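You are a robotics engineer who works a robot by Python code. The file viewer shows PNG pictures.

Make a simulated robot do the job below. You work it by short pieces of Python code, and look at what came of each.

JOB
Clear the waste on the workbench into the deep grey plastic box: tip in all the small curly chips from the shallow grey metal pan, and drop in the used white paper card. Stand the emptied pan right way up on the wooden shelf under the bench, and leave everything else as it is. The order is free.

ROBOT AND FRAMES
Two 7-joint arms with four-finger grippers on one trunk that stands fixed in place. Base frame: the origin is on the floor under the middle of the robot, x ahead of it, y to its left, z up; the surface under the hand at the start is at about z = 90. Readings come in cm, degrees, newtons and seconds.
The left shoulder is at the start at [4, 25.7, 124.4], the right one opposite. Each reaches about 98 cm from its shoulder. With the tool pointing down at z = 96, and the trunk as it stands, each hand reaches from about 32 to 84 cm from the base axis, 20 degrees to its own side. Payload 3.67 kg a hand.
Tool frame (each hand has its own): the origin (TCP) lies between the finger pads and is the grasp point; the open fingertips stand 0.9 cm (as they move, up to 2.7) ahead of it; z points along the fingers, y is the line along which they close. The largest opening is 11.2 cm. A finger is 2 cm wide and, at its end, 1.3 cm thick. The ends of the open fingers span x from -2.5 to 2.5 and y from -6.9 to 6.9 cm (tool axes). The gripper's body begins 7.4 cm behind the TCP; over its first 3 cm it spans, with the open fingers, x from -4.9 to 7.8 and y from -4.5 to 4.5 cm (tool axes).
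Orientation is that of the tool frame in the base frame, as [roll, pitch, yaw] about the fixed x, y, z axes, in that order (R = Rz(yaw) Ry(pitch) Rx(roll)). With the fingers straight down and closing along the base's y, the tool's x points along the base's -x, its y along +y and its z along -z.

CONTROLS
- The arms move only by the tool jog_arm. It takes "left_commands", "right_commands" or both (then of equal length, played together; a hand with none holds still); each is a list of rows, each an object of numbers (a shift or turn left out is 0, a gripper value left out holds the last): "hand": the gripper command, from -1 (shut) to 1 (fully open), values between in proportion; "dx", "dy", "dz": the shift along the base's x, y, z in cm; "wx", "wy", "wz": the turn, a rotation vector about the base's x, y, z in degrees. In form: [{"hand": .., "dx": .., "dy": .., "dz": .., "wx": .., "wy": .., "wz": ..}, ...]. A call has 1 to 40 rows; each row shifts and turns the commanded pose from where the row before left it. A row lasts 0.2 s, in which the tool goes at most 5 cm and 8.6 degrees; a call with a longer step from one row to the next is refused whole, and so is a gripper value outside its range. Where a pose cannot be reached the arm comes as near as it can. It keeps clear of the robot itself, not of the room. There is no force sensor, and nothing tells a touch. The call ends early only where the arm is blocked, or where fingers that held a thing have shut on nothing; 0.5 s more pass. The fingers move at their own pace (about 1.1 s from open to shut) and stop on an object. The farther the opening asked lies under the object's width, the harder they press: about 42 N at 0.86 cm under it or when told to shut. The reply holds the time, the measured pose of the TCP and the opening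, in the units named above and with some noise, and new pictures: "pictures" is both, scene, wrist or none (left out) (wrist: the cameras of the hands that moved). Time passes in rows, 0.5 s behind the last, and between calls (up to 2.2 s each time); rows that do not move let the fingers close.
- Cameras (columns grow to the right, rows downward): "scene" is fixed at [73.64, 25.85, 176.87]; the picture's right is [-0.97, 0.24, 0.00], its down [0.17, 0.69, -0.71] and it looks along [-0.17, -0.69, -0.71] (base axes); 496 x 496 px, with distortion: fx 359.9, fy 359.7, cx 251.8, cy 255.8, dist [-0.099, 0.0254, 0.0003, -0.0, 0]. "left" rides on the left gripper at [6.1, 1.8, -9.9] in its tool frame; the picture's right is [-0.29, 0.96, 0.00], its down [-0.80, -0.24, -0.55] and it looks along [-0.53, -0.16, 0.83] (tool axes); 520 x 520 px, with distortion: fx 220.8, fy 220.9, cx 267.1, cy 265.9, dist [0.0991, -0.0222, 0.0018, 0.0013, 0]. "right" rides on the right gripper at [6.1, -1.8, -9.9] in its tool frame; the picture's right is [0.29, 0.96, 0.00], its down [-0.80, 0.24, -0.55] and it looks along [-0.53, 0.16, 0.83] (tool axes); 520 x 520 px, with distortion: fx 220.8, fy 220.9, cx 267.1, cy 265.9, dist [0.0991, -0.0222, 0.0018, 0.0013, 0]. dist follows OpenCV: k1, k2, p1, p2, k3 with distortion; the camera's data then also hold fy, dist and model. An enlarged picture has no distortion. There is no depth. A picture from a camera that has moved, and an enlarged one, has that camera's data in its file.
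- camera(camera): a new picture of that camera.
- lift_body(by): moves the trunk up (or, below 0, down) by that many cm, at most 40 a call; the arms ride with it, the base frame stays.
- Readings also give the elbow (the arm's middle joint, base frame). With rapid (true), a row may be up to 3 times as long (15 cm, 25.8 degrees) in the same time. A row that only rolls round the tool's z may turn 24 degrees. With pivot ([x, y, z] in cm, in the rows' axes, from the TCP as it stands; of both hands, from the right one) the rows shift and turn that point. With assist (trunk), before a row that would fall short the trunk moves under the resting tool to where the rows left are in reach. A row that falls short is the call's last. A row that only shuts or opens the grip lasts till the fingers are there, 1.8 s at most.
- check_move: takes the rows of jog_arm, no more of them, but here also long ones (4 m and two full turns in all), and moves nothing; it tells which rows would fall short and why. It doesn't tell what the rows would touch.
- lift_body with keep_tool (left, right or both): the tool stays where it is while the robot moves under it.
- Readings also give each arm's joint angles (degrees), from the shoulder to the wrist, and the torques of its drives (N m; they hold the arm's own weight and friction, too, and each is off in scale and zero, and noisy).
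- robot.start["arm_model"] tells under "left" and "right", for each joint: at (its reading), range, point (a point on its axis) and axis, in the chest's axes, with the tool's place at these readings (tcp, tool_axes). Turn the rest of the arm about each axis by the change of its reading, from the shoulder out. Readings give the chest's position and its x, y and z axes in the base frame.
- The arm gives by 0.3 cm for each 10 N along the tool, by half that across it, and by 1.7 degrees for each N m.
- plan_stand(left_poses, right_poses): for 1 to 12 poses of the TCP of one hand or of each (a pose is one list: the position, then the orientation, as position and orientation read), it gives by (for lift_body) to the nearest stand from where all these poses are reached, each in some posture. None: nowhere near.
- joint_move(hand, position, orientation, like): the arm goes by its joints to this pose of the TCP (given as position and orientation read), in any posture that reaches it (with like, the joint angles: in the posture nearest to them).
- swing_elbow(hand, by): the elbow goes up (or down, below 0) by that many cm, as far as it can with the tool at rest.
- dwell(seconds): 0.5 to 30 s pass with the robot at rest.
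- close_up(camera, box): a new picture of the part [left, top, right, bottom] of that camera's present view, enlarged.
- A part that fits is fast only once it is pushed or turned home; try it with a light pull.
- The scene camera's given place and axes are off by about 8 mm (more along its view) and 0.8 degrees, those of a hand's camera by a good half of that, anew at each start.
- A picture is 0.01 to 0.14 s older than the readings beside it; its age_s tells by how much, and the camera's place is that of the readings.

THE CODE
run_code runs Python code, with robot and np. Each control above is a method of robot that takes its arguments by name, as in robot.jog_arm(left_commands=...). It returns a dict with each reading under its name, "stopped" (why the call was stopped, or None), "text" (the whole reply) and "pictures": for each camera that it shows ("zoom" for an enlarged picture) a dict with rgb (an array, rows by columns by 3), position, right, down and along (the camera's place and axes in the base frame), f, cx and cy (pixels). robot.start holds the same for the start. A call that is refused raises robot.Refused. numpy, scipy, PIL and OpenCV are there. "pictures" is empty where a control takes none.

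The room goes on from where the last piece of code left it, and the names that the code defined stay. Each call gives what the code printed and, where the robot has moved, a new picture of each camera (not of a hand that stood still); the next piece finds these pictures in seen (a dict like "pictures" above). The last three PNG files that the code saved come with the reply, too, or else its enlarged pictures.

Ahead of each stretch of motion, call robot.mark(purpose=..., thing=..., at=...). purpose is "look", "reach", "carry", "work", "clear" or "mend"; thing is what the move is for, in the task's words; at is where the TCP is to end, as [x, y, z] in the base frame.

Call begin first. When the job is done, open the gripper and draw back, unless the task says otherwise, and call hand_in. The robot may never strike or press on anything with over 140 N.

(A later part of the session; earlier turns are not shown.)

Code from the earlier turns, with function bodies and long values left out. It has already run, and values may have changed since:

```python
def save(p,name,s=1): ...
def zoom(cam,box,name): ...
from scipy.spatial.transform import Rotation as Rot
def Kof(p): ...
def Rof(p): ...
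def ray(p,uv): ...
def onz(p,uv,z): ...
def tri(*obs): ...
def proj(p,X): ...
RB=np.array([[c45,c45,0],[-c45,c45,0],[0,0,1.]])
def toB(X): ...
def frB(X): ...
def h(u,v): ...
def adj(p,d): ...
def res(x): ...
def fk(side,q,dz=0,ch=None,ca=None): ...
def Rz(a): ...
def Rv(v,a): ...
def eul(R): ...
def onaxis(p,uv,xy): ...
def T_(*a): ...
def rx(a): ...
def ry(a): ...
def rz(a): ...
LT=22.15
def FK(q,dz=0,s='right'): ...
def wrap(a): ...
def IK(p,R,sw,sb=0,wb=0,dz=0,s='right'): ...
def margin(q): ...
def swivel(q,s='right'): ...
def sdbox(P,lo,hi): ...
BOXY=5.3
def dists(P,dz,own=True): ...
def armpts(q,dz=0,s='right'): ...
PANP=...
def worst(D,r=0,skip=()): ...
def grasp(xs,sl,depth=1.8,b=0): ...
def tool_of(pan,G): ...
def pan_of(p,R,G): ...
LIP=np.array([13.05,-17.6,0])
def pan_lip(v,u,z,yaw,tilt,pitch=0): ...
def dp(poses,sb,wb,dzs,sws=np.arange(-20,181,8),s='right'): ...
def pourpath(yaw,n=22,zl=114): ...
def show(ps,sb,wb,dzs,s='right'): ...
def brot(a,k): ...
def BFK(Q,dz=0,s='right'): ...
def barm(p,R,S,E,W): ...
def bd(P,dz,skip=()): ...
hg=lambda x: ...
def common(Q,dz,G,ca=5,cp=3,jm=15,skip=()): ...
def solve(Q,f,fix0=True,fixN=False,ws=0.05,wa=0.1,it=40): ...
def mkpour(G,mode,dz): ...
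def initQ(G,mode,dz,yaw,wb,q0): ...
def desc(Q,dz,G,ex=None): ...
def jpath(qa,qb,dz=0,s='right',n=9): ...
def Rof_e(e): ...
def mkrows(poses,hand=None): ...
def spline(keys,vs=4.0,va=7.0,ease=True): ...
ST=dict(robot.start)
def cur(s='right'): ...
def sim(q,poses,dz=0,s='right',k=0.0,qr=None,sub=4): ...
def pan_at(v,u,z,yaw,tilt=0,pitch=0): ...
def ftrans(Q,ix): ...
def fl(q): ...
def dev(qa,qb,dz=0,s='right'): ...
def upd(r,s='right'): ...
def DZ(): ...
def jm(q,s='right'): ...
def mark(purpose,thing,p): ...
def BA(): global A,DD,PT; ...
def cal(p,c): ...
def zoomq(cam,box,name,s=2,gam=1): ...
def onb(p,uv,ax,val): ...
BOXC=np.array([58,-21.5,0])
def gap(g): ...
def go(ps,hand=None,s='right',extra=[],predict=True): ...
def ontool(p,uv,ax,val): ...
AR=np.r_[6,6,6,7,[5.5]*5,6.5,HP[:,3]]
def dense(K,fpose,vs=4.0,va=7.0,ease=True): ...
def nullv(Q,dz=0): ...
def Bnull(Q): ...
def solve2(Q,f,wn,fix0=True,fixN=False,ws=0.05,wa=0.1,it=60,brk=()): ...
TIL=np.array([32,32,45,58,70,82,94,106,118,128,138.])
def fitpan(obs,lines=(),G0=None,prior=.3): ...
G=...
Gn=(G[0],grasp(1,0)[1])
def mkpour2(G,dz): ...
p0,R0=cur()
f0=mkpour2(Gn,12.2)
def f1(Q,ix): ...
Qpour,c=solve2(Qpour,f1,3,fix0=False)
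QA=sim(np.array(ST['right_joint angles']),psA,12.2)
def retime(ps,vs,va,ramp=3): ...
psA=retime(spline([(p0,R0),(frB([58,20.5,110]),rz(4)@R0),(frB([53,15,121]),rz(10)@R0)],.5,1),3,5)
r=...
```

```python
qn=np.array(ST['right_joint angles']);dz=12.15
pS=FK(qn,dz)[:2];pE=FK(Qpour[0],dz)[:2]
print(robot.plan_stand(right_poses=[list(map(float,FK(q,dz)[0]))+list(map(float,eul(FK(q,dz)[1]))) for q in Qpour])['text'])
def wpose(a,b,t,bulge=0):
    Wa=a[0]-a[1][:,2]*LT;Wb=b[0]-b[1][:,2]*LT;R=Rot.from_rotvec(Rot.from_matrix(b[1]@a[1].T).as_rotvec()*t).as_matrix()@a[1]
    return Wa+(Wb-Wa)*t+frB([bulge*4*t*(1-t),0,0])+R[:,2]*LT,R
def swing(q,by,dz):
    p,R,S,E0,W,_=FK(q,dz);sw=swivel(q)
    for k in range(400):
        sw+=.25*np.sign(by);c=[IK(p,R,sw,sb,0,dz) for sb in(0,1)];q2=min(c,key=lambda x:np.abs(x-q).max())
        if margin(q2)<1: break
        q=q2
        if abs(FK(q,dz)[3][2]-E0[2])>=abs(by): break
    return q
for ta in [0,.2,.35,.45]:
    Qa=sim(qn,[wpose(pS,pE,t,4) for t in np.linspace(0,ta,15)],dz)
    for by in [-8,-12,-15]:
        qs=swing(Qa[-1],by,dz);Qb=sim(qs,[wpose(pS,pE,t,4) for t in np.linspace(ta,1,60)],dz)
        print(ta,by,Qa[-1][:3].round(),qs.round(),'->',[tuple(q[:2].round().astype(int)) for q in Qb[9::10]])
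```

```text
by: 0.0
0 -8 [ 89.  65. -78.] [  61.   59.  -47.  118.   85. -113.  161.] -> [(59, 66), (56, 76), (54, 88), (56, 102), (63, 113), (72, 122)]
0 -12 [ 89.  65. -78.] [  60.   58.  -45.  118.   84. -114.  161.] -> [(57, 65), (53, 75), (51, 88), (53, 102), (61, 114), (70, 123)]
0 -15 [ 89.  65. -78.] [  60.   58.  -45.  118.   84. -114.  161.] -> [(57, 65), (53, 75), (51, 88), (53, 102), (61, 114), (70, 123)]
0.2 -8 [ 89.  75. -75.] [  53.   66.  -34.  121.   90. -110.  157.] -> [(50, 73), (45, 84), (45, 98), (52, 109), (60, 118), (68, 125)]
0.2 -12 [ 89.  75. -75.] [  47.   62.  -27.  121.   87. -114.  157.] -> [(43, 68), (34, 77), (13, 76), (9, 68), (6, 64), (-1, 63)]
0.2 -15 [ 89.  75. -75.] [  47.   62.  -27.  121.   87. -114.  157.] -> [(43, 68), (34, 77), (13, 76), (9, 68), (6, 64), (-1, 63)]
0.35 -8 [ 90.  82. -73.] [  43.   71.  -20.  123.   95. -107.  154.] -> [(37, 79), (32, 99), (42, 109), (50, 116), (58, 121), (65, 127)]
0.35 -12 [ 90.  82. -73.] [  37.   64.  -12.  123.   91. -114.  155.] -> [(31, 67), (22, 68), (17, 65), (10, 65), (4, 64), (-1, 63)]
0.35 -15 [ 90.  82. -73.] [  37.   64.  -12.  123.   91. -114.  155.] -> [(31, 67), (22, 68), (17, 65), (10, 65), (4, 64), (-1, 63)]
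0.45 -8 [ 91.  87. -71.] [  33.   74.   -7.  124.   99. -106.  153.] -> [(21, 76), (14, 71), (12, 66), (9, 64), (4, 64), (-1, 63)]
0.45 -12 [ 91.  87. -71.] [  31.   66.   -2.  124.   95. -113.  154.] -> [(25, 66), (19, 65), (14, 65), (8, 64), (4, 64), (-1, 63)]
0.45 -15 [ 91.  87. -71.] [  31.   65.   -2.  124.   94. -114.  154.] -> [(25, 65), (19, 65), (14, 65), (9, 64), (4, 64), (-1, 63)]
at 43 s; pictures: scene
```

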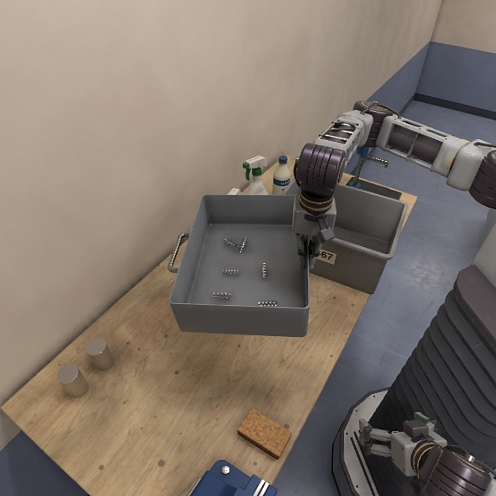

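```python
def wr(k):
    v,u,z,yaw,tilt=k[:5];R=rz(-45+yaw)@rx(tilt)@Gn[1];return frB([v,u,z])+R[:,2]*LT,R
def unwr(p,R):
    Rp=R@Gn[1].T;e=Rot.from_matrix(Rp).as_euler('xyz',degrees=True);return np.r_[toB(p-R[:,2]*LT),wrap(e[2]+45),e[0],e[1]]
k0=unwr(*pS);print(k0);print(np.array([unwr(*FK(q,dz)[:2]) for q in Qpour]))
def clr(Q,G_=None):
    p,R,S,E,W=BFK(Q,dz);G_=G_ or G;Rp=R@G_[1].T;o=p-Rp@G_[0]
    return round((bd(barm(p,R,S,E,W),dz)-AR).min(),1),round(bd(o[:,None]+np.einsum('nij,kj->nki',Rp,PANP),dz).min(),1)
for kA in [(54,3,147,27,10),(54,1.5,147,27,10),(54,3,147,27,16),(54,1.5,148,27,16)]:
    Qa=sim(qn,dense([k0[:5],kA],wr,1,2),dz)
    for by in [-9,-11,-13]:
        qs=swing(Qa[-1],by,dz);Qb=sim(qs,dense([kA,(54.5,-9,151,25,17),(53,-19,152,22,22),(53,-26,149,18,42)],wr,.7,1.5),dz)
        print(kA,by,Qa[-1][:2].round(),qs[[0,1,5]].round(),'->',[tuple(q[:2].round().astype(int)) for q in Qb[7::8]],Qb[-1].round(),Qb[:,3].max().round(),clr(Qa),clr(Qb))
```

```text
[ 52.49  14.79 143.67  26.86  -0.48  -0.23]
[[ 52.13 -15.51 156.15  22.57  32.32  -1.75]
 [ 53.2  -23.66 148.98  19.27  45.13  -1.5 ]
 [ 51.53 -31.13 145.56  12.99  58.15  -1.57]
 [ 50.12 -33.89 142.01  17.    70.23  -1.46]
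 [ 48.44 -37.78 137.24  13.82  82.13  -1.61]
 [ 45.88 -41.62 132.18   5.28  93.98  -1.69]
 [ 44.5  -42.73 129.23   0.86 105.93  -1.66]
 [ 43.44 -43.39 128.73  -2.06 117.74  -1.62]
 [ 42.68 -42.96 129.05  -4.87 127.39  -1.45]
 [ 42.31 -42.59 129.14  -6.4  137.02  -1.21]]
(54, 3, 147, 27, 10) -9 [90. 85.] [  33.   71. -109.] -> [(13, 74), (-5, 69), (-29, 66), (-41, 58), (-38, 51)] [ -37.   49.   83.  133.  125. -108.  142.] 134.0 (18.2, 3.2) (7.3, 1.8)
(54, 3, 147, 27, 10) -11 [90. 85.] [  31.   68. -112.] -> [(16, 70), (-5, 69), (-29, 66), (-41, 58), (-38, 51)] [ -37.   49.   83.  133.  125. -108.  142.] 134.0 (18.2, 3.2) (7.4, 1.8)
(54, 3, 147, 27, 10) -13 [90. 85.] [  31.   66. -114.] -> [(17, 68), (-5, 69), (-29, 66), (-41, 58), (-38, 51)] [ -37.   49.   83.  133.  125. -108.  142.] 134.0 (18.2, 3.2) (7.4, 1.8)
(54, 1.5, 147, 27, 10) -9 [90. 88.] [  26.   73. -109.] -> [(11, 69), (-11, 68), (-34, 64), (-40, 56), (-38, 50)] [ -37.   49.   83.  133.  125. -108.  142.] 134.0 (18.0, 1.7) (7.4, 1.3)
(54, 1.5, 147, 27, 10) -11 [90. 88.] [  25.   69. -112.] -> [(12, 68), (-11, 68), (-34, 64), (-40, 56), (-38, 50)] [ -37.   49.   83.  133.  125. -108.  142.] 134.0 (18.0, 1.7) (7.4, 1.3)
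(54, 1.5, 147, 27, 10) -13 [90. 88.] [  25.   67. -114.] -> [(12, 68), (-11, 68), (-34, 64), (-40, 56), (-38, 50)] [ -37.   49.   83.  133.  125. -108.  142.] 134.0 (18.0, 1.7) (7.4, 1.3)
(54, 3, 147, 27, 16) -9 [89. 85.] [  33.   71. -103.] -> [(15, 77), (2, 68), (-23, 67), (-41, 60), (-39, 53)] [ -37.   49.   83.  133.  125. -108.  142.] 134.0 (18.2, 5.4) (7.4, 2.0)
(54, 3, 147, 27, 16) -11 [89. 85.] [  31.   67. -107.] -> [(18, 71), (2, 68), (-24, 67), (-41, 60), (-39, 53)] [ -37.   49.   83.  133.  125. -108.  142.] 134.0 (18.2, 5.4) (7.3, 2.0)
(54, 3, 147, 27, 16) -13 [89. 85.] [  30.   63. -110.] -> [(20, 66), (2, 68), (-24, 67), (-41, 60), (-39, 53)] [ -37.   49.   83.  133.  125. -108.  142.] 134.0 (18.2, 5.4) (7.3, 2.0)
(54, 1.5, 148, 27, 16) -9 [90. 88.] [  28.   72. -105.] -> [(13, 71), (-5, 69), (-30, 66), (-41, 58), (-38, 51)] [ -37.   49.   83.  133.  125. -108.  142.] 134.0 (18.2, 4.9) (7.4, 2.1)
(54, 1.5, 148, 27, 16) -11 [90. 88.] [  28.   68. -108.] -> [(15, 68), (-5, 69), (-30, 66), (-41, 58), (-38, 51)] [ -37.   49.   83.  133.  125. -108.  142.] 134.0 (18.2, 4.9) (7.4, 2.1)
(54, 1.5, 148, 27, 16) -13 [90. 88.] [  27.   64. -112.] -> [(17, 66), (-5, 69), (-30, 66), (-41, 58), (-38, 51)] [ -37.   49.   83.  133.  125. -108.  142.] 134.0 (18.2, 4.9) (7.4, 2.1)
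at 43 s; pictures: none, as the robot has not moved
```

```python
for kA,KB in [((52.5,4,149.5,26,13),[(52.5,-9,155,22,21),(52,-18,156.5,20,28),(52,-26,151,17,46)]),((53,4,150,26,15),[(52.5,-9,155,22,23),(52,-18,156,20,30),(52,-26,151,17,46)])]:
    Qa=sim(qn,dense([k0[:5],kA],wr,1,2),dz)
    for by in [-10,-12]:
        qs=swing(Qa[-1],by,dz);Qb=sim(qs,dense([kA]+KB,wr,.7,1.5),dz)
        print(kA,by,Qa[-1].round(),qs[[0,1,5]].round(),'->',[tuple(q[:2].round().astype(int)) for q in Qb[7::8]],Qb[-1].round(),Qb[:,3].max().round(),Qb[:,6].max().round(),clr(Qa),clr(Qb))
desc(Qb[::6],dz,G,LIP)
```

```text
(52.5, 4, 149.5, 26, 13) -10 [ 91.  82. -71. 128. 108. -94. 157.] [  41.   67. -111.] -> [(30, 75), (13, 70), (-11, 69), (-24, 62), (-23, 51)] [ -23.   49.   77.  133.  127. -112.  152.] 133.0 161.0 (18.2, 5.9) (2.6, 5.0)
(52.5, 4, 149.5, 26, 13) -12 [ 91.  82. -71. 128. 108. -94. 157.] [  39.   64. -114.] -> [(31, 69), (13, 70), (-11, 69), (-24, 62), (-23, 51)] [ -23.   49.   77.  133.  127. -112.  152.] 133.0 161.0 (18.2, 5.9) (2.6, 5.0)
(53, 4, 150, 26, 15) -10 [ 91.  82. -70. 127. 109. -93. 157.] [  42.   67. -110.] -> [(32, 75), (15, 68), (-8, 67), (-20, 60), (-19, 49)] [ -19.   49.   75.  133.  126. -114.  153.] 133.0 161.0 (18.2, 6.8) (1.4, 5.6)
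(53, 4, 150, 26, 15) -12 [ 91.  82. -70. 127. 109. -93. 157.] [  40.   63. -113.] -> [(32, 68), (15, 68), (-7, 67), (-20, 60), (-19, 49)] [ -19.   49.   75.  133.  126. -114.  153.] 133.0 162.0 (18.2, 6.8) (1.4, 5.6)
0 [  40   63  -12  127   97 -113  161] sw 58 E [ 52 -28 126] W [ 53   4 150] T [ 50   9 129] [ 71  -1 126] a [ 0.9  0.5 -0. ] c [ 0.2 -0.2  1. ] (10.1, 'box') (6.9, 'orange')
1 [  34   67   -1  128  103 -113  162] sw 58 E [ 51 -31 127] W [ 53   0 152] T [ 50   6 131] [ 70  -4 128] a [ 0.9  0.4 -0. ] c [ 0.2 -0.2  1. ] (11.2, 'box') (5.6, 'orange')
2 [  23   67   16  130  108 -115  162] sw 54 E [ 50 -33 126] W [ 53  -4 154] T [ 50   3 133] [ 69  -8 129] a [ 0.9  0.4 -0. ] c [ 0.2 -0.3  0.9] (10.3, 'box') (6.5, 'orange')
3 [   7   68   36  131  113 -115  160] sw 51 E [ 47 -36 126] W [ 52  -9 155] T [ 49  -1 135] [ 68 -12 130] a [ 0.9  0.4 -0. ] c [ 0.2 -0.4  0.9] (10.0, 'box') (7.7, 'orange')
4 [ -10   67   57  132  119 -115  158] sw 48 E [ 44 -39 125] W [ 52 -15 156] T [ 49  -5 136] [ 68 -16 130] a [ 0.9  0.4 -0. ] c [ 0.2 -0.4  0.9] (9.5, 'box') (8.6, 'orange')
5 [ -20   61   72  132  124 -115  155] sw 42 E [ 41 -41 123] W [ 52 -20 155] T [ 48  -9 137] [ 66 -20 129] a [ 0.9  0.4 -0. ] c [ 0.2 -0.5  0.8] (7.6, 'box') (9.2, 'green')
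6 [ -19   52   75  133  126 -114  154] sw 35 E [ 38 -40 118] W [ 52 -25 152] T [ 47 -10 136] [ 65 -20 126] a [ 0.9  0.3 -0. ] c [ 0.3 -0.6  0.7] (3.0, 'box') (8.7, 'orange')
at 43 s; pictures: none, as the robot has not moved
```

```python
k0=unwr(*cur());kA=(53.3,3.7,149.5,26,13)
ps=dense([k0[:5],kA],wr,.5,1);ps[0]=cur();ps=retime(ps,2.6,4)
mark('carry','shallow grey metal pan',ps[-1][0])
r=go(ps)
if r['stopped'] is None and ST['right_joint angles'][1]<87 and .2<ST['right_finger_gap']<.7:
    r=upd(robot.swing_elbow(hand='right',by=-11));print(r['t'])
```

```text
stopped: None | T [ 50.89   7.9  127.69] ori [179.9, -13.3, 71.2] gap 0.51 q [ 90.3  83.9 -69.5 128.2 108.5 -93.9 155.9] sw 83 E [ 50.03 -35.23 137.79] dz 12.2 tq [18.76, -0.64, 16.17, -6.52, -1.11, 1.76, -0.55]
   predicted [ 91.  83. -71. 127. 108. -94. 156.] 83
stopped: None | T [ 50.9    8.16 127.81] ori [180.0, -13.4, 71.2] gap 0.51 q [ 90.3  83.8 -69.5 128.1 108.6 -93.9 155.9] sw 83 E [ 50.23 -35.1  137.65] dz 12.2 tq [18.63, 0.26, 16.17, -6.09, -1.14, 1.78, -0.52]
49.0
at 49 s; pictures: scene, right
```

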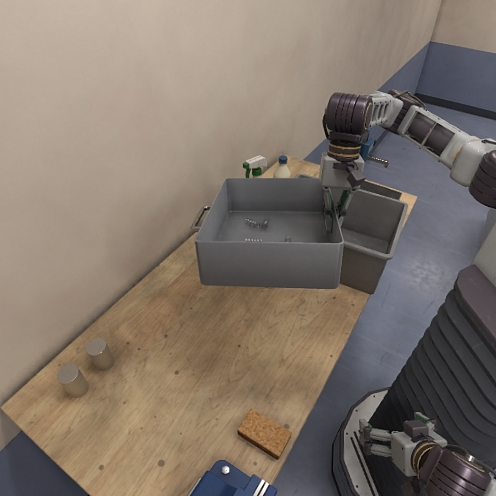

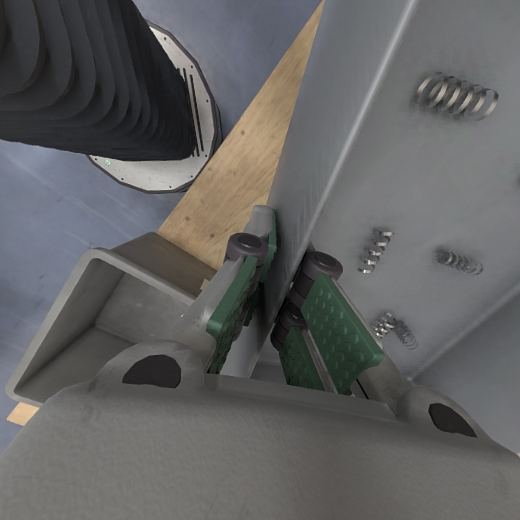

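```python
print(r['text'])
```

```text
t: 49.0
left_position: [38.24, 6.99, 100.08]
left_orientation: [179.5, 41.0, 82.0]
left_finger_gap: 11.2
left_joint angles: [-0.3, 28.1, -19.5, 124.7, -115.5, 90.4, 122.6]
left_joint torques: [17.95, 4.2, 7.24, 13.45, 1.19, -0.59, 0.1]
left_elbow: [7.16, 41.36, 105.16]
right_position: [41.76, -30.22, 127.81]
right_orientation: [180.0, -13.4, 71.2]
right_finger_gap: 0.51
right_joint angles: [90.3, 83.8, -69.5, 128.1, 108.6, -93.9, 155.9]
right_joint torques: [18.63, 0.26, 16.17, -6.09, -1.14, 1.78, -0.52]
right_elbow: [10.7, -60.34, 137.65]
trunk travel left (down, up): [-48.6, 2.8]
chest position: [0.57, -0.2, 136.47]
chest axes: [[1.0, 0.0, -0.004], [0.0, 1.0, 0.0016], [0.004, -0.0016, 1.0]]
at 49 s; pictures: none, as the robot has not moved
```

```python
qn=np.array(ST['right_joint angles']);dz=12.2
def pick(pose,j1):
    c=[IK(*pose,sw,0,0,dz) for sw in np.arange(20,100,.2)];return min(c,key=lambda q:abs(q[0]-j1))
qB=pick(wr((52.5,-12,153.5,22,18)),-32);qC=pick(FK(qn,dz)[:2],34)
for q in(qB,qC): print(dev(qn,q,dz));desc(np.linspace(qn,q,7),dz,G,LIP)
```

```text
(3.3, 0.0)
0 [ 90  84 -70 128 109 -94 156] sw 83 E [ 50 -35 138] W [ 53   3 150] T [ 50   8 128] [ 71  -2 126] a [ 0.9  0.5 -0. ] c [ 0.1 -0.2  1. ] (19.8, 'gauge2') (5.6, 'orange')
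1 [ 70  82 -46 129 110 -97 155] sw 79 E [ 51 -34 136] W [ 52   3 151] T [ 49   8 129] [ 70  -1 127] a [ 0.9  0.5 -0. ] c [ 0.2 -0.2  1. ] (19.1, 'gauge2') (8.4, 'orange')
2 [  50   80  -23  130  111 -100  154] sw 74 E [ 51 -34 134] W [ 51   2 151] T [ 48   7 130] [ 69   0 127] a [ 0.8  0.6 -0. ] c [ 0.2 -0.2  1. ] (17.9, 'gauge2') (9.5, 'box')
3 [  29   78    0  131  112 -103  153] sw 69 E [ 50 -35 132] W [ 52   0 152] T [ 48   6 131] [ 69  -2 127] a [ 0.8  0.6 -0.1] c [ 0.2 -0.3  0.9] (15.9, 'box') (9.1, 'orange')
4 [   9   75   23  132  113 -106  153] sw 64 E [ 48 -37 130] W [ 52  -4 152] T [ 48   3 131] [ 69  -5 127] a [ 0.8  0.5 -0.1] c [ 0.2 -0.3  0.9] (13.9, 'box') (6.6, 'orange')
5 [ -11   73   46  132  114 -109  152] sw 62 E [ 46 -39 128] W [ 53  -8 153] T [ 49  -1 132] [ 69 -11 127] a [ 0.9  0.5 -0.1] c [ 0.2 -0.3  0.9] (12.9, 'box') (5.4, 'orange')
6 [ -32   71   70  133  115 -112  151] sw 61 E [ 43 -42 129] W [ 53 -12 154] T [ 50  -6 132] [ 69 -17 129] a [ 0.9  0.4 -0. ] c [ 0.2 -0.3  0.9] (13.1, 'gauge3') (6.2, 'orange')
(4.6, 0.0)
0 [ 90  84 -70 128 109 -94 156] sw 83 E [ 50 -35 138] W [ 53   3 150] T [ 50   8 128] [ 71  -2 126] a [ 0.9  0.5 -0. ] c [ 0.1 -0.2  1. ] (19.8, 'gauge2') (5.6, 'orange')
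1 [  81   77  -58  128  105 -100  157] sw 80 E [ 52 -32 137] W [ 50   6 151] T [ 49   9 129] [ 71   1 129] a [ 0.8  0.5 -0. ] c [ 0.1 -0.1  1. ] (19.5, 'chest') (9.5, 'orange')
2 [  72   71  -46  128  101 -106  158] sw 75 E [ 54 -29 134] W [ 49   7 151] T [ 49  10 129] [ 70   3 130] a [0.8 0.6 0. ] c [ 0.1 -0.1  1. ] (18.8, 'box') (11.9, 'box')
3 [  62   65  -35  128   97 -112  158] sw 68 E [ 54 -26 131] W [ 48   8 152] T [ 48  11 130] [ 70   5 131] a [0.8 0.6 0. ] c [ 0.  -0.1  1. ] (15.5, 'box') (12.8, 'box')
4 [  53   58  -23  128   94 -118  159] sw 59 E [ 54 -24 127] W [ 49   7 152] T [ 48  11 130] [ 70   4 131] a [0.8 0.6 0. ] c [ 0.1 -0.1  1. ] (11.5, 'box') (12.6, 'box')
5 [  44   52  -12  128   90 -125  160] sw 49 E [ 53 -22 123] W [ 50   6 151] T [ 49  10 130] [ 70   2 129] a [0.8 0.5 0. ] c [ 0.1 -0.2  1. ] (7.0, 'box') (11.0, 'box')
6 [  34   45    0  128   86 -131  161] sw 39 E [ 50 -21 118] W [ 53   3 150] T [ 50   8 128] [ 71  -2 126] a [ 0.9  0.5 -0. ] c [ 0.1 -0.2  1. ] (2.3, 'box') (5.6, 'orange')
at 49 s; pictures: none, as the robot has not moved
```

```python
mark('carry','shallow grey metal pan',FK(qB,dz)[0])
try: r=jm(qB);print(r['t'])
except robot.Refused as e: print('refused',e)
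```

```text
stopped: None | T [ 49.92  -5.53 132.49] ori [-179.8, -17.8, 67.2] gap 0.51 q [ -36.2   71.9   74.   133.8  116.1 -110.9  150.9] sw 63 E [ 42.36 -42.29 129.67] dz 12.2 tq [11.15, 15.37, 12.45, -5.79, -0.53, 2.24, -0.73]
58.1
at 58 s; pictures: scene, right
```

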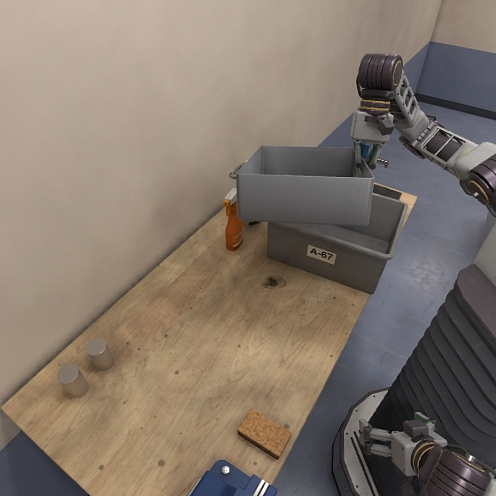

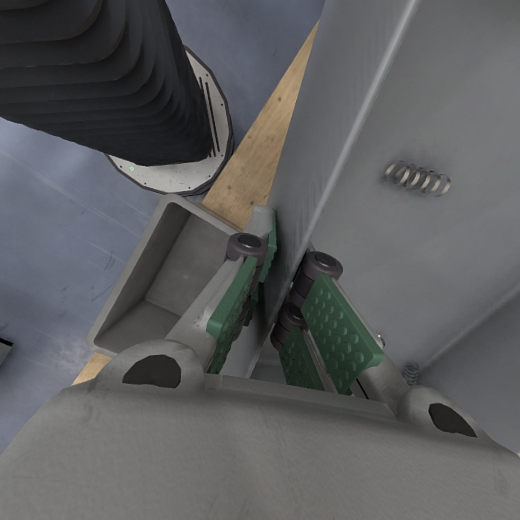

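```python
def wr(k):
    v,u,z,yaw,tilt,pit=k;R=rz(-45+yaw)@ry(pit)@rx(tilt)@Gn[1];return frB([v,u,z])+R[:,2]*LT,R
qn=np.array(ST['right_joint angles']);k0=unwr(*cur());print(k0)
KW=[k0,(52.7,-19,153,21,34,-1),(52,-28,148,18,54,-1.5),(50,-34,142,15,70,-1.5),(48.4,-37.5,137.5,12,82,-1.5),(46,-40.5,132.2,6,94,-1.5),(44.6,-42.4,128.5,2,106,-1.5),(43.6,-43.3,127,-1,118,-1.5),(43,-43.2,127,-4,128,-1.5)]
def plan(K,vs,va,ramp=3):
    ps=dense(K,wr,.5,1);ps[0]=cur();return retime(ps,vs,va,ramp)
ps=plan(KW,4,4.5);print(len(ps),robot.check_move(right_commands=mkrows(ps))['text'])
Qs=sim(qn,ps,dz);desc(Qs[::2],dz,G,LIP)
```

```text
[ 52.55 -11.77 153.58  22.26  17.8    0.19]
31 every row is in reach
0 [ -36   72   74  134  116 -111  151] sw 63 E [ 42 -42 130] W [ 52 -12 154] T [ 49  -6 133] [ 69 -17 129] a [ 0.9  0.4 -0. ] c [ 0.2 -0.3  0.9] (13.6, 'gauge3') (6.7, 'orange')
1 [ -36   70   74  133  117 -110  150] sw 61 E [ 42 -43 129] W [ 53 -13 154] T [ 50  -6 133] [ 69 -17 129] a [ 0.9  0.4 -0. ] c [ 0.2 -0.3  0.9] (13.0, 'gauge3') (6.2, 'orange')
2 [ -34   65   76  133  120 -108  149] sw 55 E [ 40 -43 126] W [ 53 -16 153] T [ 49  -7 134] [ 68 -17 127] a [ 0.9  0.4 -0. ] c [ 0.2 -0.4  0.9] (11.2, 'box') (6.5, 'orange')
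3 [ -32   59   77  133  124 -107  148] sw 49 E [ 38 -43 123] W [ 53 -20 153] T [ 48  -8 135] [ 67 -17 126] a [ 0.9  0.4 -0. ] c [ 0.2 -0.6  0.8] (8.5, 'box') (7.4, 'orange')
4 [ -30   52   79  134  127 -106  146] sw 43 E [ 35 -43 120] W [ 52 -24 151] T [ 48  -9 135] [ 66 -18 124] a [ 0.9  0.4 -0. ] c [ 0.3 -0.7  0.7] (5.6, 'box') (8.2, 'orange')
5 [ -29   44   80  134  130 -106  145] sw 38 E [ 32 -42 116] W [ 52 -28 148] T [ 47 -11 135] [ 64 -18 122] a [0.9 0.4 0. ] c [ 0.3 -0.8  0.6] (3.9, 'box') (7.6, 'box')
6 [ -28   36   81  135  133 -105  143] sw 34 E [ 29 -40 113] W [ 51 -31 145] T [ 46 -12 135] [ 62 -18 120] a [0.9 0.3 0. ] c [ 0.3 -0.8  0.5] (4.2, 'box') (6.9, 'box')
7 [ -26   29   83  135  136 -105  142] sw 30 E [ 26 -38 110] W [ 50 -34 142] T [ 45 -14 134] [ 61 -18 119] a [1.  0.3 0. ] c [ 0.3 -0.9  0.3] (6.0, 'box') (6.4, 'box')
8 [ -25   22   84  135  139 -104  141] sw 27 E [ 23 -36 108] W [ 49 -37 139] T [ 44 -15 134] [ 59 -18 118] a [1.  0.3 0. ] c [ 0.3 -0.9  0.2] (6.5, 'box') (6.8, 'box')
9 [ -23   15   86  134  142 -103  140] sw 24 E [ 21 -33 106] W [ 47 -39 135] T [ 44 -17 134] [ 58 -18 117] a [1.  0.2 0. ] c [ 0.2 -1.   0.1] (6.3, 'box') (7.1, 'box')
10 [ -21    9   87  134  143 -102  139] sw 22 E [ 19 -30 105] W [ 46 -41 132] T [ 44 -19 134] [ 58 -18 116] a [1.  0.2 0. ] c [ 0.2 -1.  -0.1] (6.4, 'box') (7.0, 'box')
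11 [ -19    5   89  132  146 -100  138] sw 20 E [ 17 -28 104] W [ 45 -42 129] T [ 44 -20 134] [ 58 -18 116] a [1.  0.1 0. ] c [ 0.1 -1.  -0.2] (5.6, 'box') (7.3, 'box')
12 [-17   3  90 131 149 -97 138] sw 18 E [ 17 -26 103] W [ 44 -43 128] T [ 44 -22 135] [ 58 -18 118] a [1.  0.1 0.1] c [ 0.1 -0.9 -0.3] (5.2, 'box') (9.0, 'box')
13 [-15   2  92 131 152 -93 140] sw 15 E [ 18 -25 103] W [ 44 -43 127] T [ 44 -24 138] [ 58 -17 121] a [1.  0.  0.1] c [ 0.  -0.9 -0.5] (4.8, 'chest') (11.7, 'box')
14 [-13   1  93 132 155 -87 140] sw 13 E [ 18 -24 102] W [ 43 -43 127] T [ 44 -25 140] [ 58 -17 124] a [ 1.  -0.   0.1] c [ 0.  -0.8 -0.6] (4.6, 'box') (14.1, 'green')
15 [-12   1  93 132 155 -85 141] sw 12 E [ 19 -23 102] W [ 43 -43 127] T [ 44 -26 141] [ 59 -17 126] a [ 1.  -0.   0.1] c [ 0.  -0.8 -0.6] (4.5, 'box') (14.7, 'green')
at 58 s; pictures: scene
```

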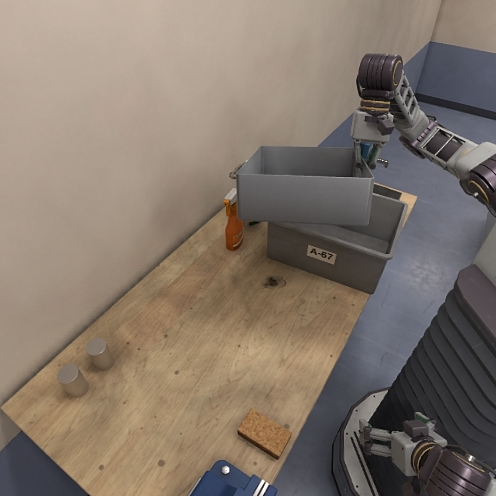

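```python
KW[1]=(52.4,-19,152,21,35,-1);KW[2]=(51.6,-28,146.6,18,55,-1.5);KW[3]=(50,-34,141.4,15,70,-1.5)
ps=plan(KW[:5],4,5);Qs=sim(qn,ps,dz);print(len(ps),clr(Qs),Qs[:,3].max())
mark('work','chips from the pan into the deep grey plastic box',wr(KW[-1])[0])
r=go(ps)
zoomq('scene',[220,70,440,290],'s_p2');zoomq('right',[220,220,480,480],'r_p2',gam=.7);zoomq('left',[210,240,390,420],'l_p2');
```

```text
18 (4.2, 5.8) 135.620138218696
stopped: None | T [ 43.98 -16.18 134.39] ori [173.2, -81.9, 63.5] gap 0.33 q [-34.2  20.2  86.5 134.8 144.6 -98.9 134.8] sw 35 E [ 19.04 -38.46 109.77] dz 12.2 tq [-0.4, 12.66, 7.54, 2.65, 3.45, 3.83, -1.93]
   predicted [ -25.   20.   85.  134.  141. -104.  140.] 26
at 62 s; pictures: scene, right, s_p2.png, r_p2.png, l_p2.png
```

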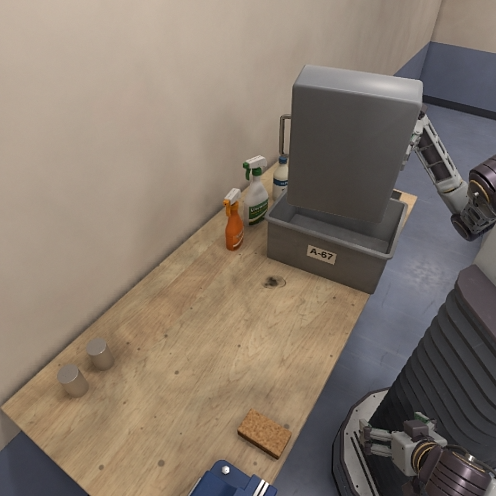

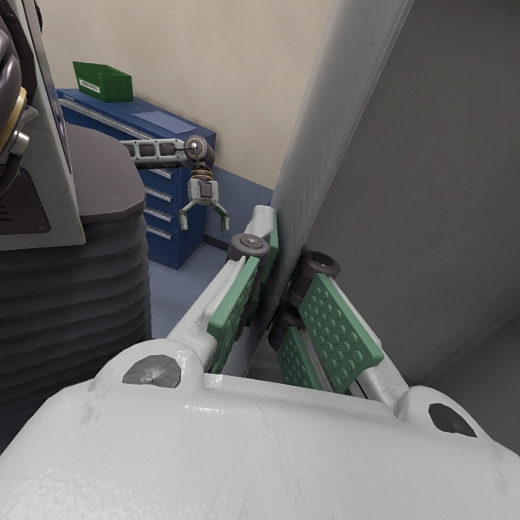

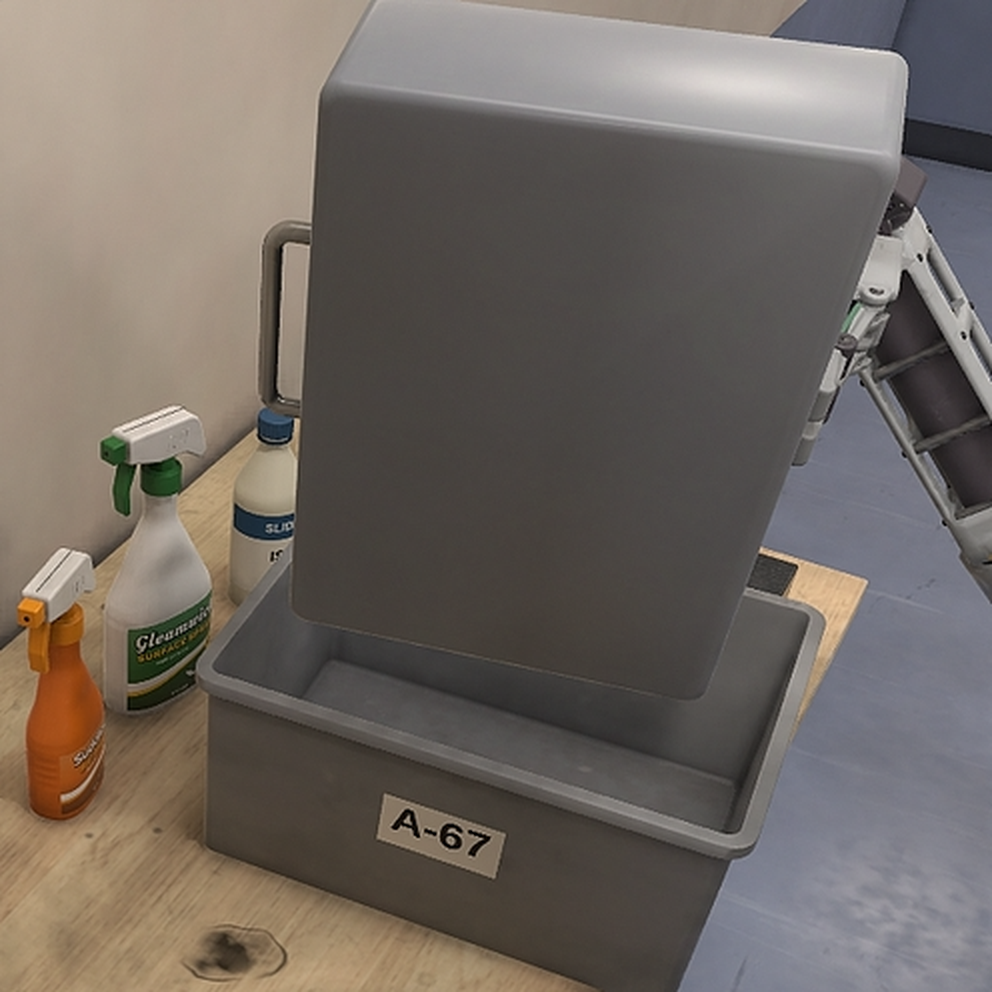

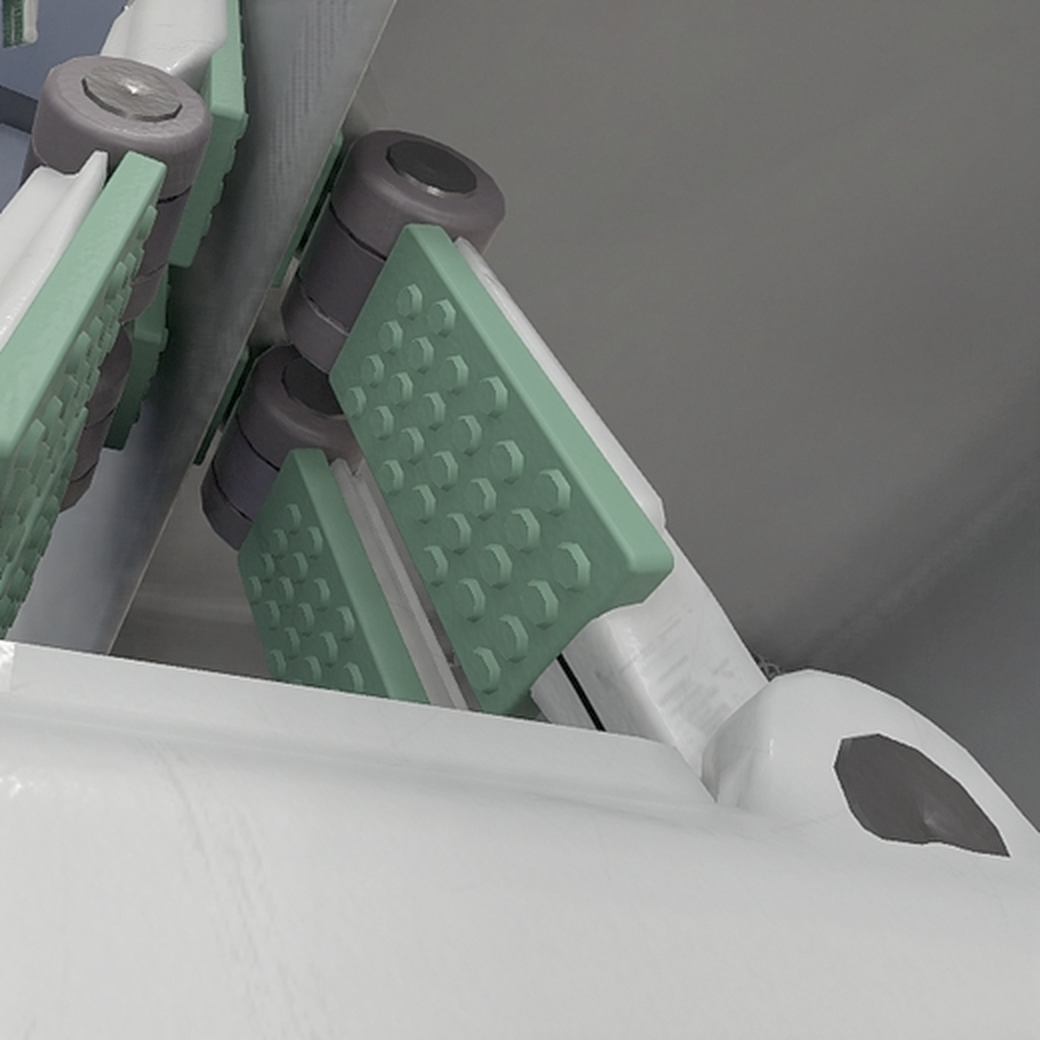

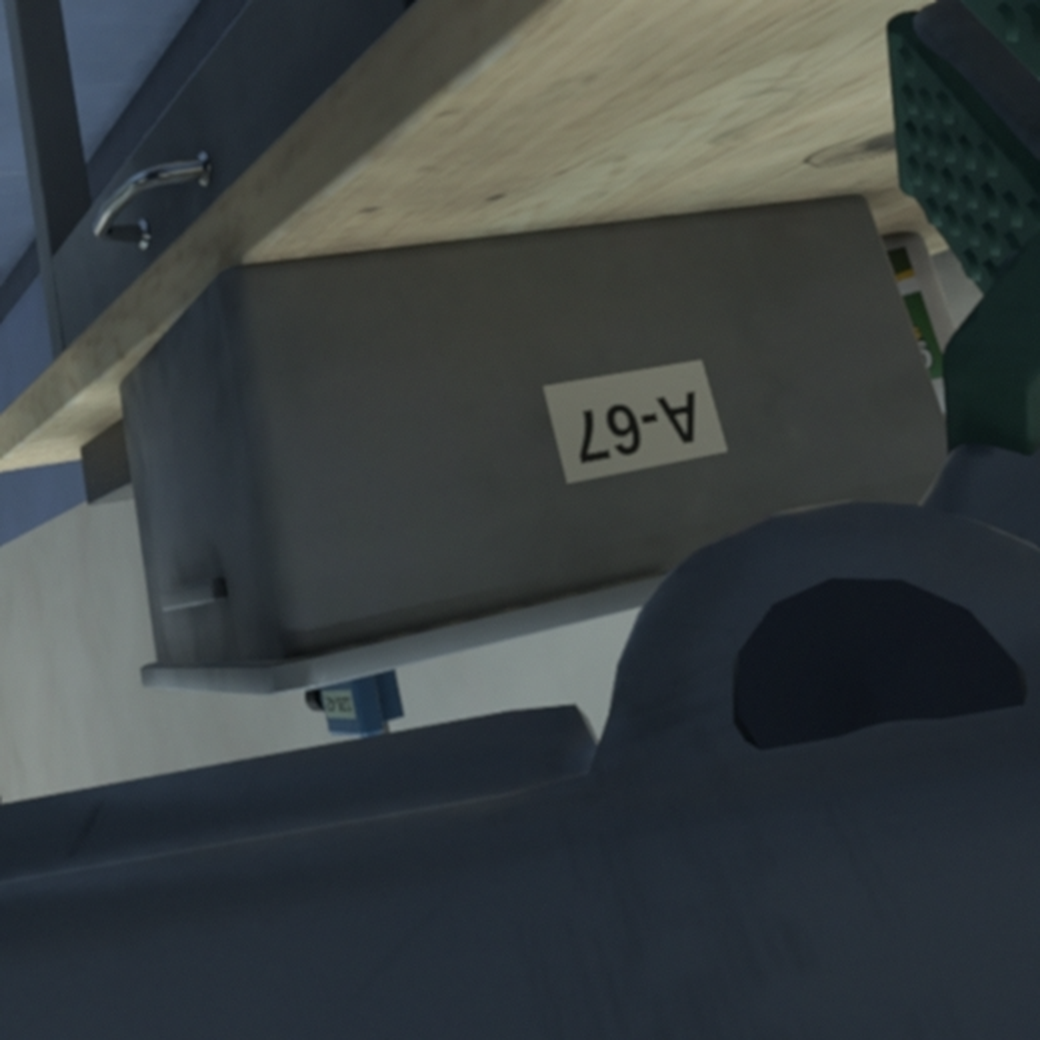

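```python
Gl=G
Gp=fitpan([('s_p2',h(324,89),(26.1,17.6,-9.9)),('s_p2',h(890,162),(0,17.6,-9.9)),('s_p2',h(703,694),(0,-17.6,-9.9)),('s_p2',h(295,615),(26.1,-17.6,-9.9)),('s_p2',h(905,55),(0,17.6,0))],G0=Gn)
print(Gp)
o,Rp=pan_of(*cur(),Gp);print([((toB(o+Rp@np.array(x))-BOXC)@rz(BOXY)) for x in [(0,-17.6,0),(26.1,-17.6,0),(26.1,-17.6,-10)]])
qn=np.array(ST['right_joint angles']);k0=unwr(*cur());print(k0)
ps=plan([k0]+KW[5:],3,2.6,2);print(len(ps),robot.check_move(right_commands=mkrows(ps))['text'])
for p,R in ps[::2]:
    o,Rp=pan_of(p,R,Gp);print(round(np.degrees(np.arccos(Rp[2,2]))),Rp[2,0].round(2),[((toB(o+Rp@np.array(x))-BOXC)@rz(BOXY)).round(1) for x in [(0,-17.6,0),(26.1,-17.6,0)]])
Qs=sim(qn,ps,dz);desc(Qs[::4],dz,Gp,LIP)
```

```text
fit 3.3 [ 0.12  0.39  0.23 -1.01  1.6  -1.08] c [ 0.23 -0.96  0.16] low 115.7
(array([-0.56,  0.06, -3.19]), array([[-0.02,  1.  ,  0.03],
       [ 1.  ,  0.02,  0.02],
       [ 0.02,  0.03, -1.  ]]))
[array([-12.2 ,   0.78, 117.45]), array([ 13.65,   4.36, 117.29]), array([ 12.29,  14.14, 115.72])]
[ 48.4  -37.66 137.49  11.77  81.96  -0.96]
23 every row is in reach
81 -0.01 [array([-12.2,   0.8, 117.5]), array([ 13.7,   4.4, 117.3])]
83 -0.0 [array([-12.5,   1. , 117. ]), array([ 13.5,   4.1, 116.9])]
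88 0.0 [array([-12.9,   1.5, 116.3]), array([ 13.1,   3.6, 116.4])]
92 0.01 [array([-13.2,   1.9, 116. ]), array([ 12.9,   3.2, 116.2])]
97 0.01 [array([-13.3,   2.4, 115.9]), array([ 12.8,   2.9, 116.2])]
101 0.01 [array([-13.3,   2.8, 116.2]), array([ 12.7,   2.6, 116.5])]
106 0.02 [array([-13.3,   3.3, 117. ]), array([ 12.8,   2.4, 117.4])]
111 0.02 [array([-13.3,   3.6, 118.1]), array([ 12.8,   2.3, 118.6])]
115 0.02 [array([-13.2,   4. , 119.6]), array([ 12.8,   2.2, 120.2])]
120 0.02 [array([-13. ,   4.5, 121.6]), array([ 13. ,   2.1, 122.2])]
125 0.03 [array([-12.6,   4.8, 123.6]), array([ 13.3,   1.8, 124.3])]
127 0.03 [array([-12.4,   4.9, 124.6]), array([ 13.4,   1.6, 125.4])]
0 [-34  20  86 135 145 -99 135] sw 35 E [ 19 -39 110] W [ 48 -38 138] T [ 44 -16 135] [ 58 -19 118] a [ 1.   0.2 -0. ] c [ 0.2 -1.   0.2] (9.5, 'box') (7.5, 'box')
1 [-32  14  86 134 145 -98 133] sw 33 E [ 17 -36 108] W [ 47 -39 134] T [ 44 -17 134] [ 58 -19 116] a [1.  0.2 0. ] c [ 0.2 -1.   0. ] (8.5, 'chest') (7.3, 'box')
2 [-30   8  87 133 148 -97 131] sw 31 E [ 15 -33 107] W [ 45 -41 131] T [ 44 -19 134] [ 57 -19 116] a [1.  0.1 0. ] c [ 0.1 -1.  -0.1] (6.7, 'chest') (7.3, 'box')
3 [-27   4  88 132 152 -94 131] sw 28 E [ 14 -31 106] W [ 44 -43 128] T [ 44 -21 135] [ 57 -19 117] a [1.  0.1 0. ] c [ 0.1 -1.  -0.3] (5.5, 'chest') (8.4, 'box')
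4 [-25   2  89 131 156 -90 132] sw 26 E [ 14 -29 105] W [ 44 -43 127] T [ 44 -23 137] [ 58 -18 120] a [1. 0. 0.] c [ 0.  -0.9 -0.4] (4.9, 'chest') (11.0, 'box')
5 [-22   1  90 132 160 -84 133] sw 22 E [ 15 -27 104] W [ 43 -43 127] T [ 44 -25 140] [ 58 -18 124] a [ 1. -0.  0.] c [-0.  -0.8 -0.6] (4.6, 'chest') (14.0, 'green')
at 62 s; pictures: scene
```

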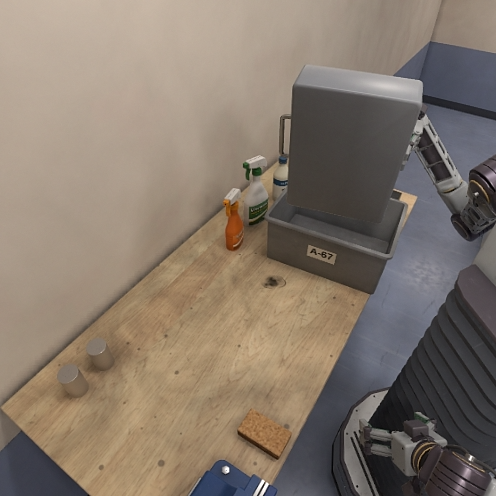

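```python
mark('work','chips from the pan into the deep grey plastic box',ps[-1][0])
r=go(ps,extra=[{},{}])
zoomq('scene',[220,70,440,290],'s_p3');zoomq('scene',[275,180,400,270],'s_p4',gam=.7);zoomq('right',[220,220,480,480],'r_p3',gam=.7);
```

```text
stopped: None | T [ 43.86 -25.73 140.7 ] ori [2.4, -51.4, -141.3] gap 0.33 q [-13.5   0.3  93.3 132.6 156.9 -84.  139.2] sw 14 E [ 17.27 -23.62 102.83] dz 12.2 tq [-1.61, 14.18, 2.36, 8.31, 3.11, 2.31, -1.51]
   predicted [-21.   1.  91. 132. 161. -82. 133.] 22
at 68 s; pictures: scene, right, s_p3.png, s_p4.png, r_p3.png
```

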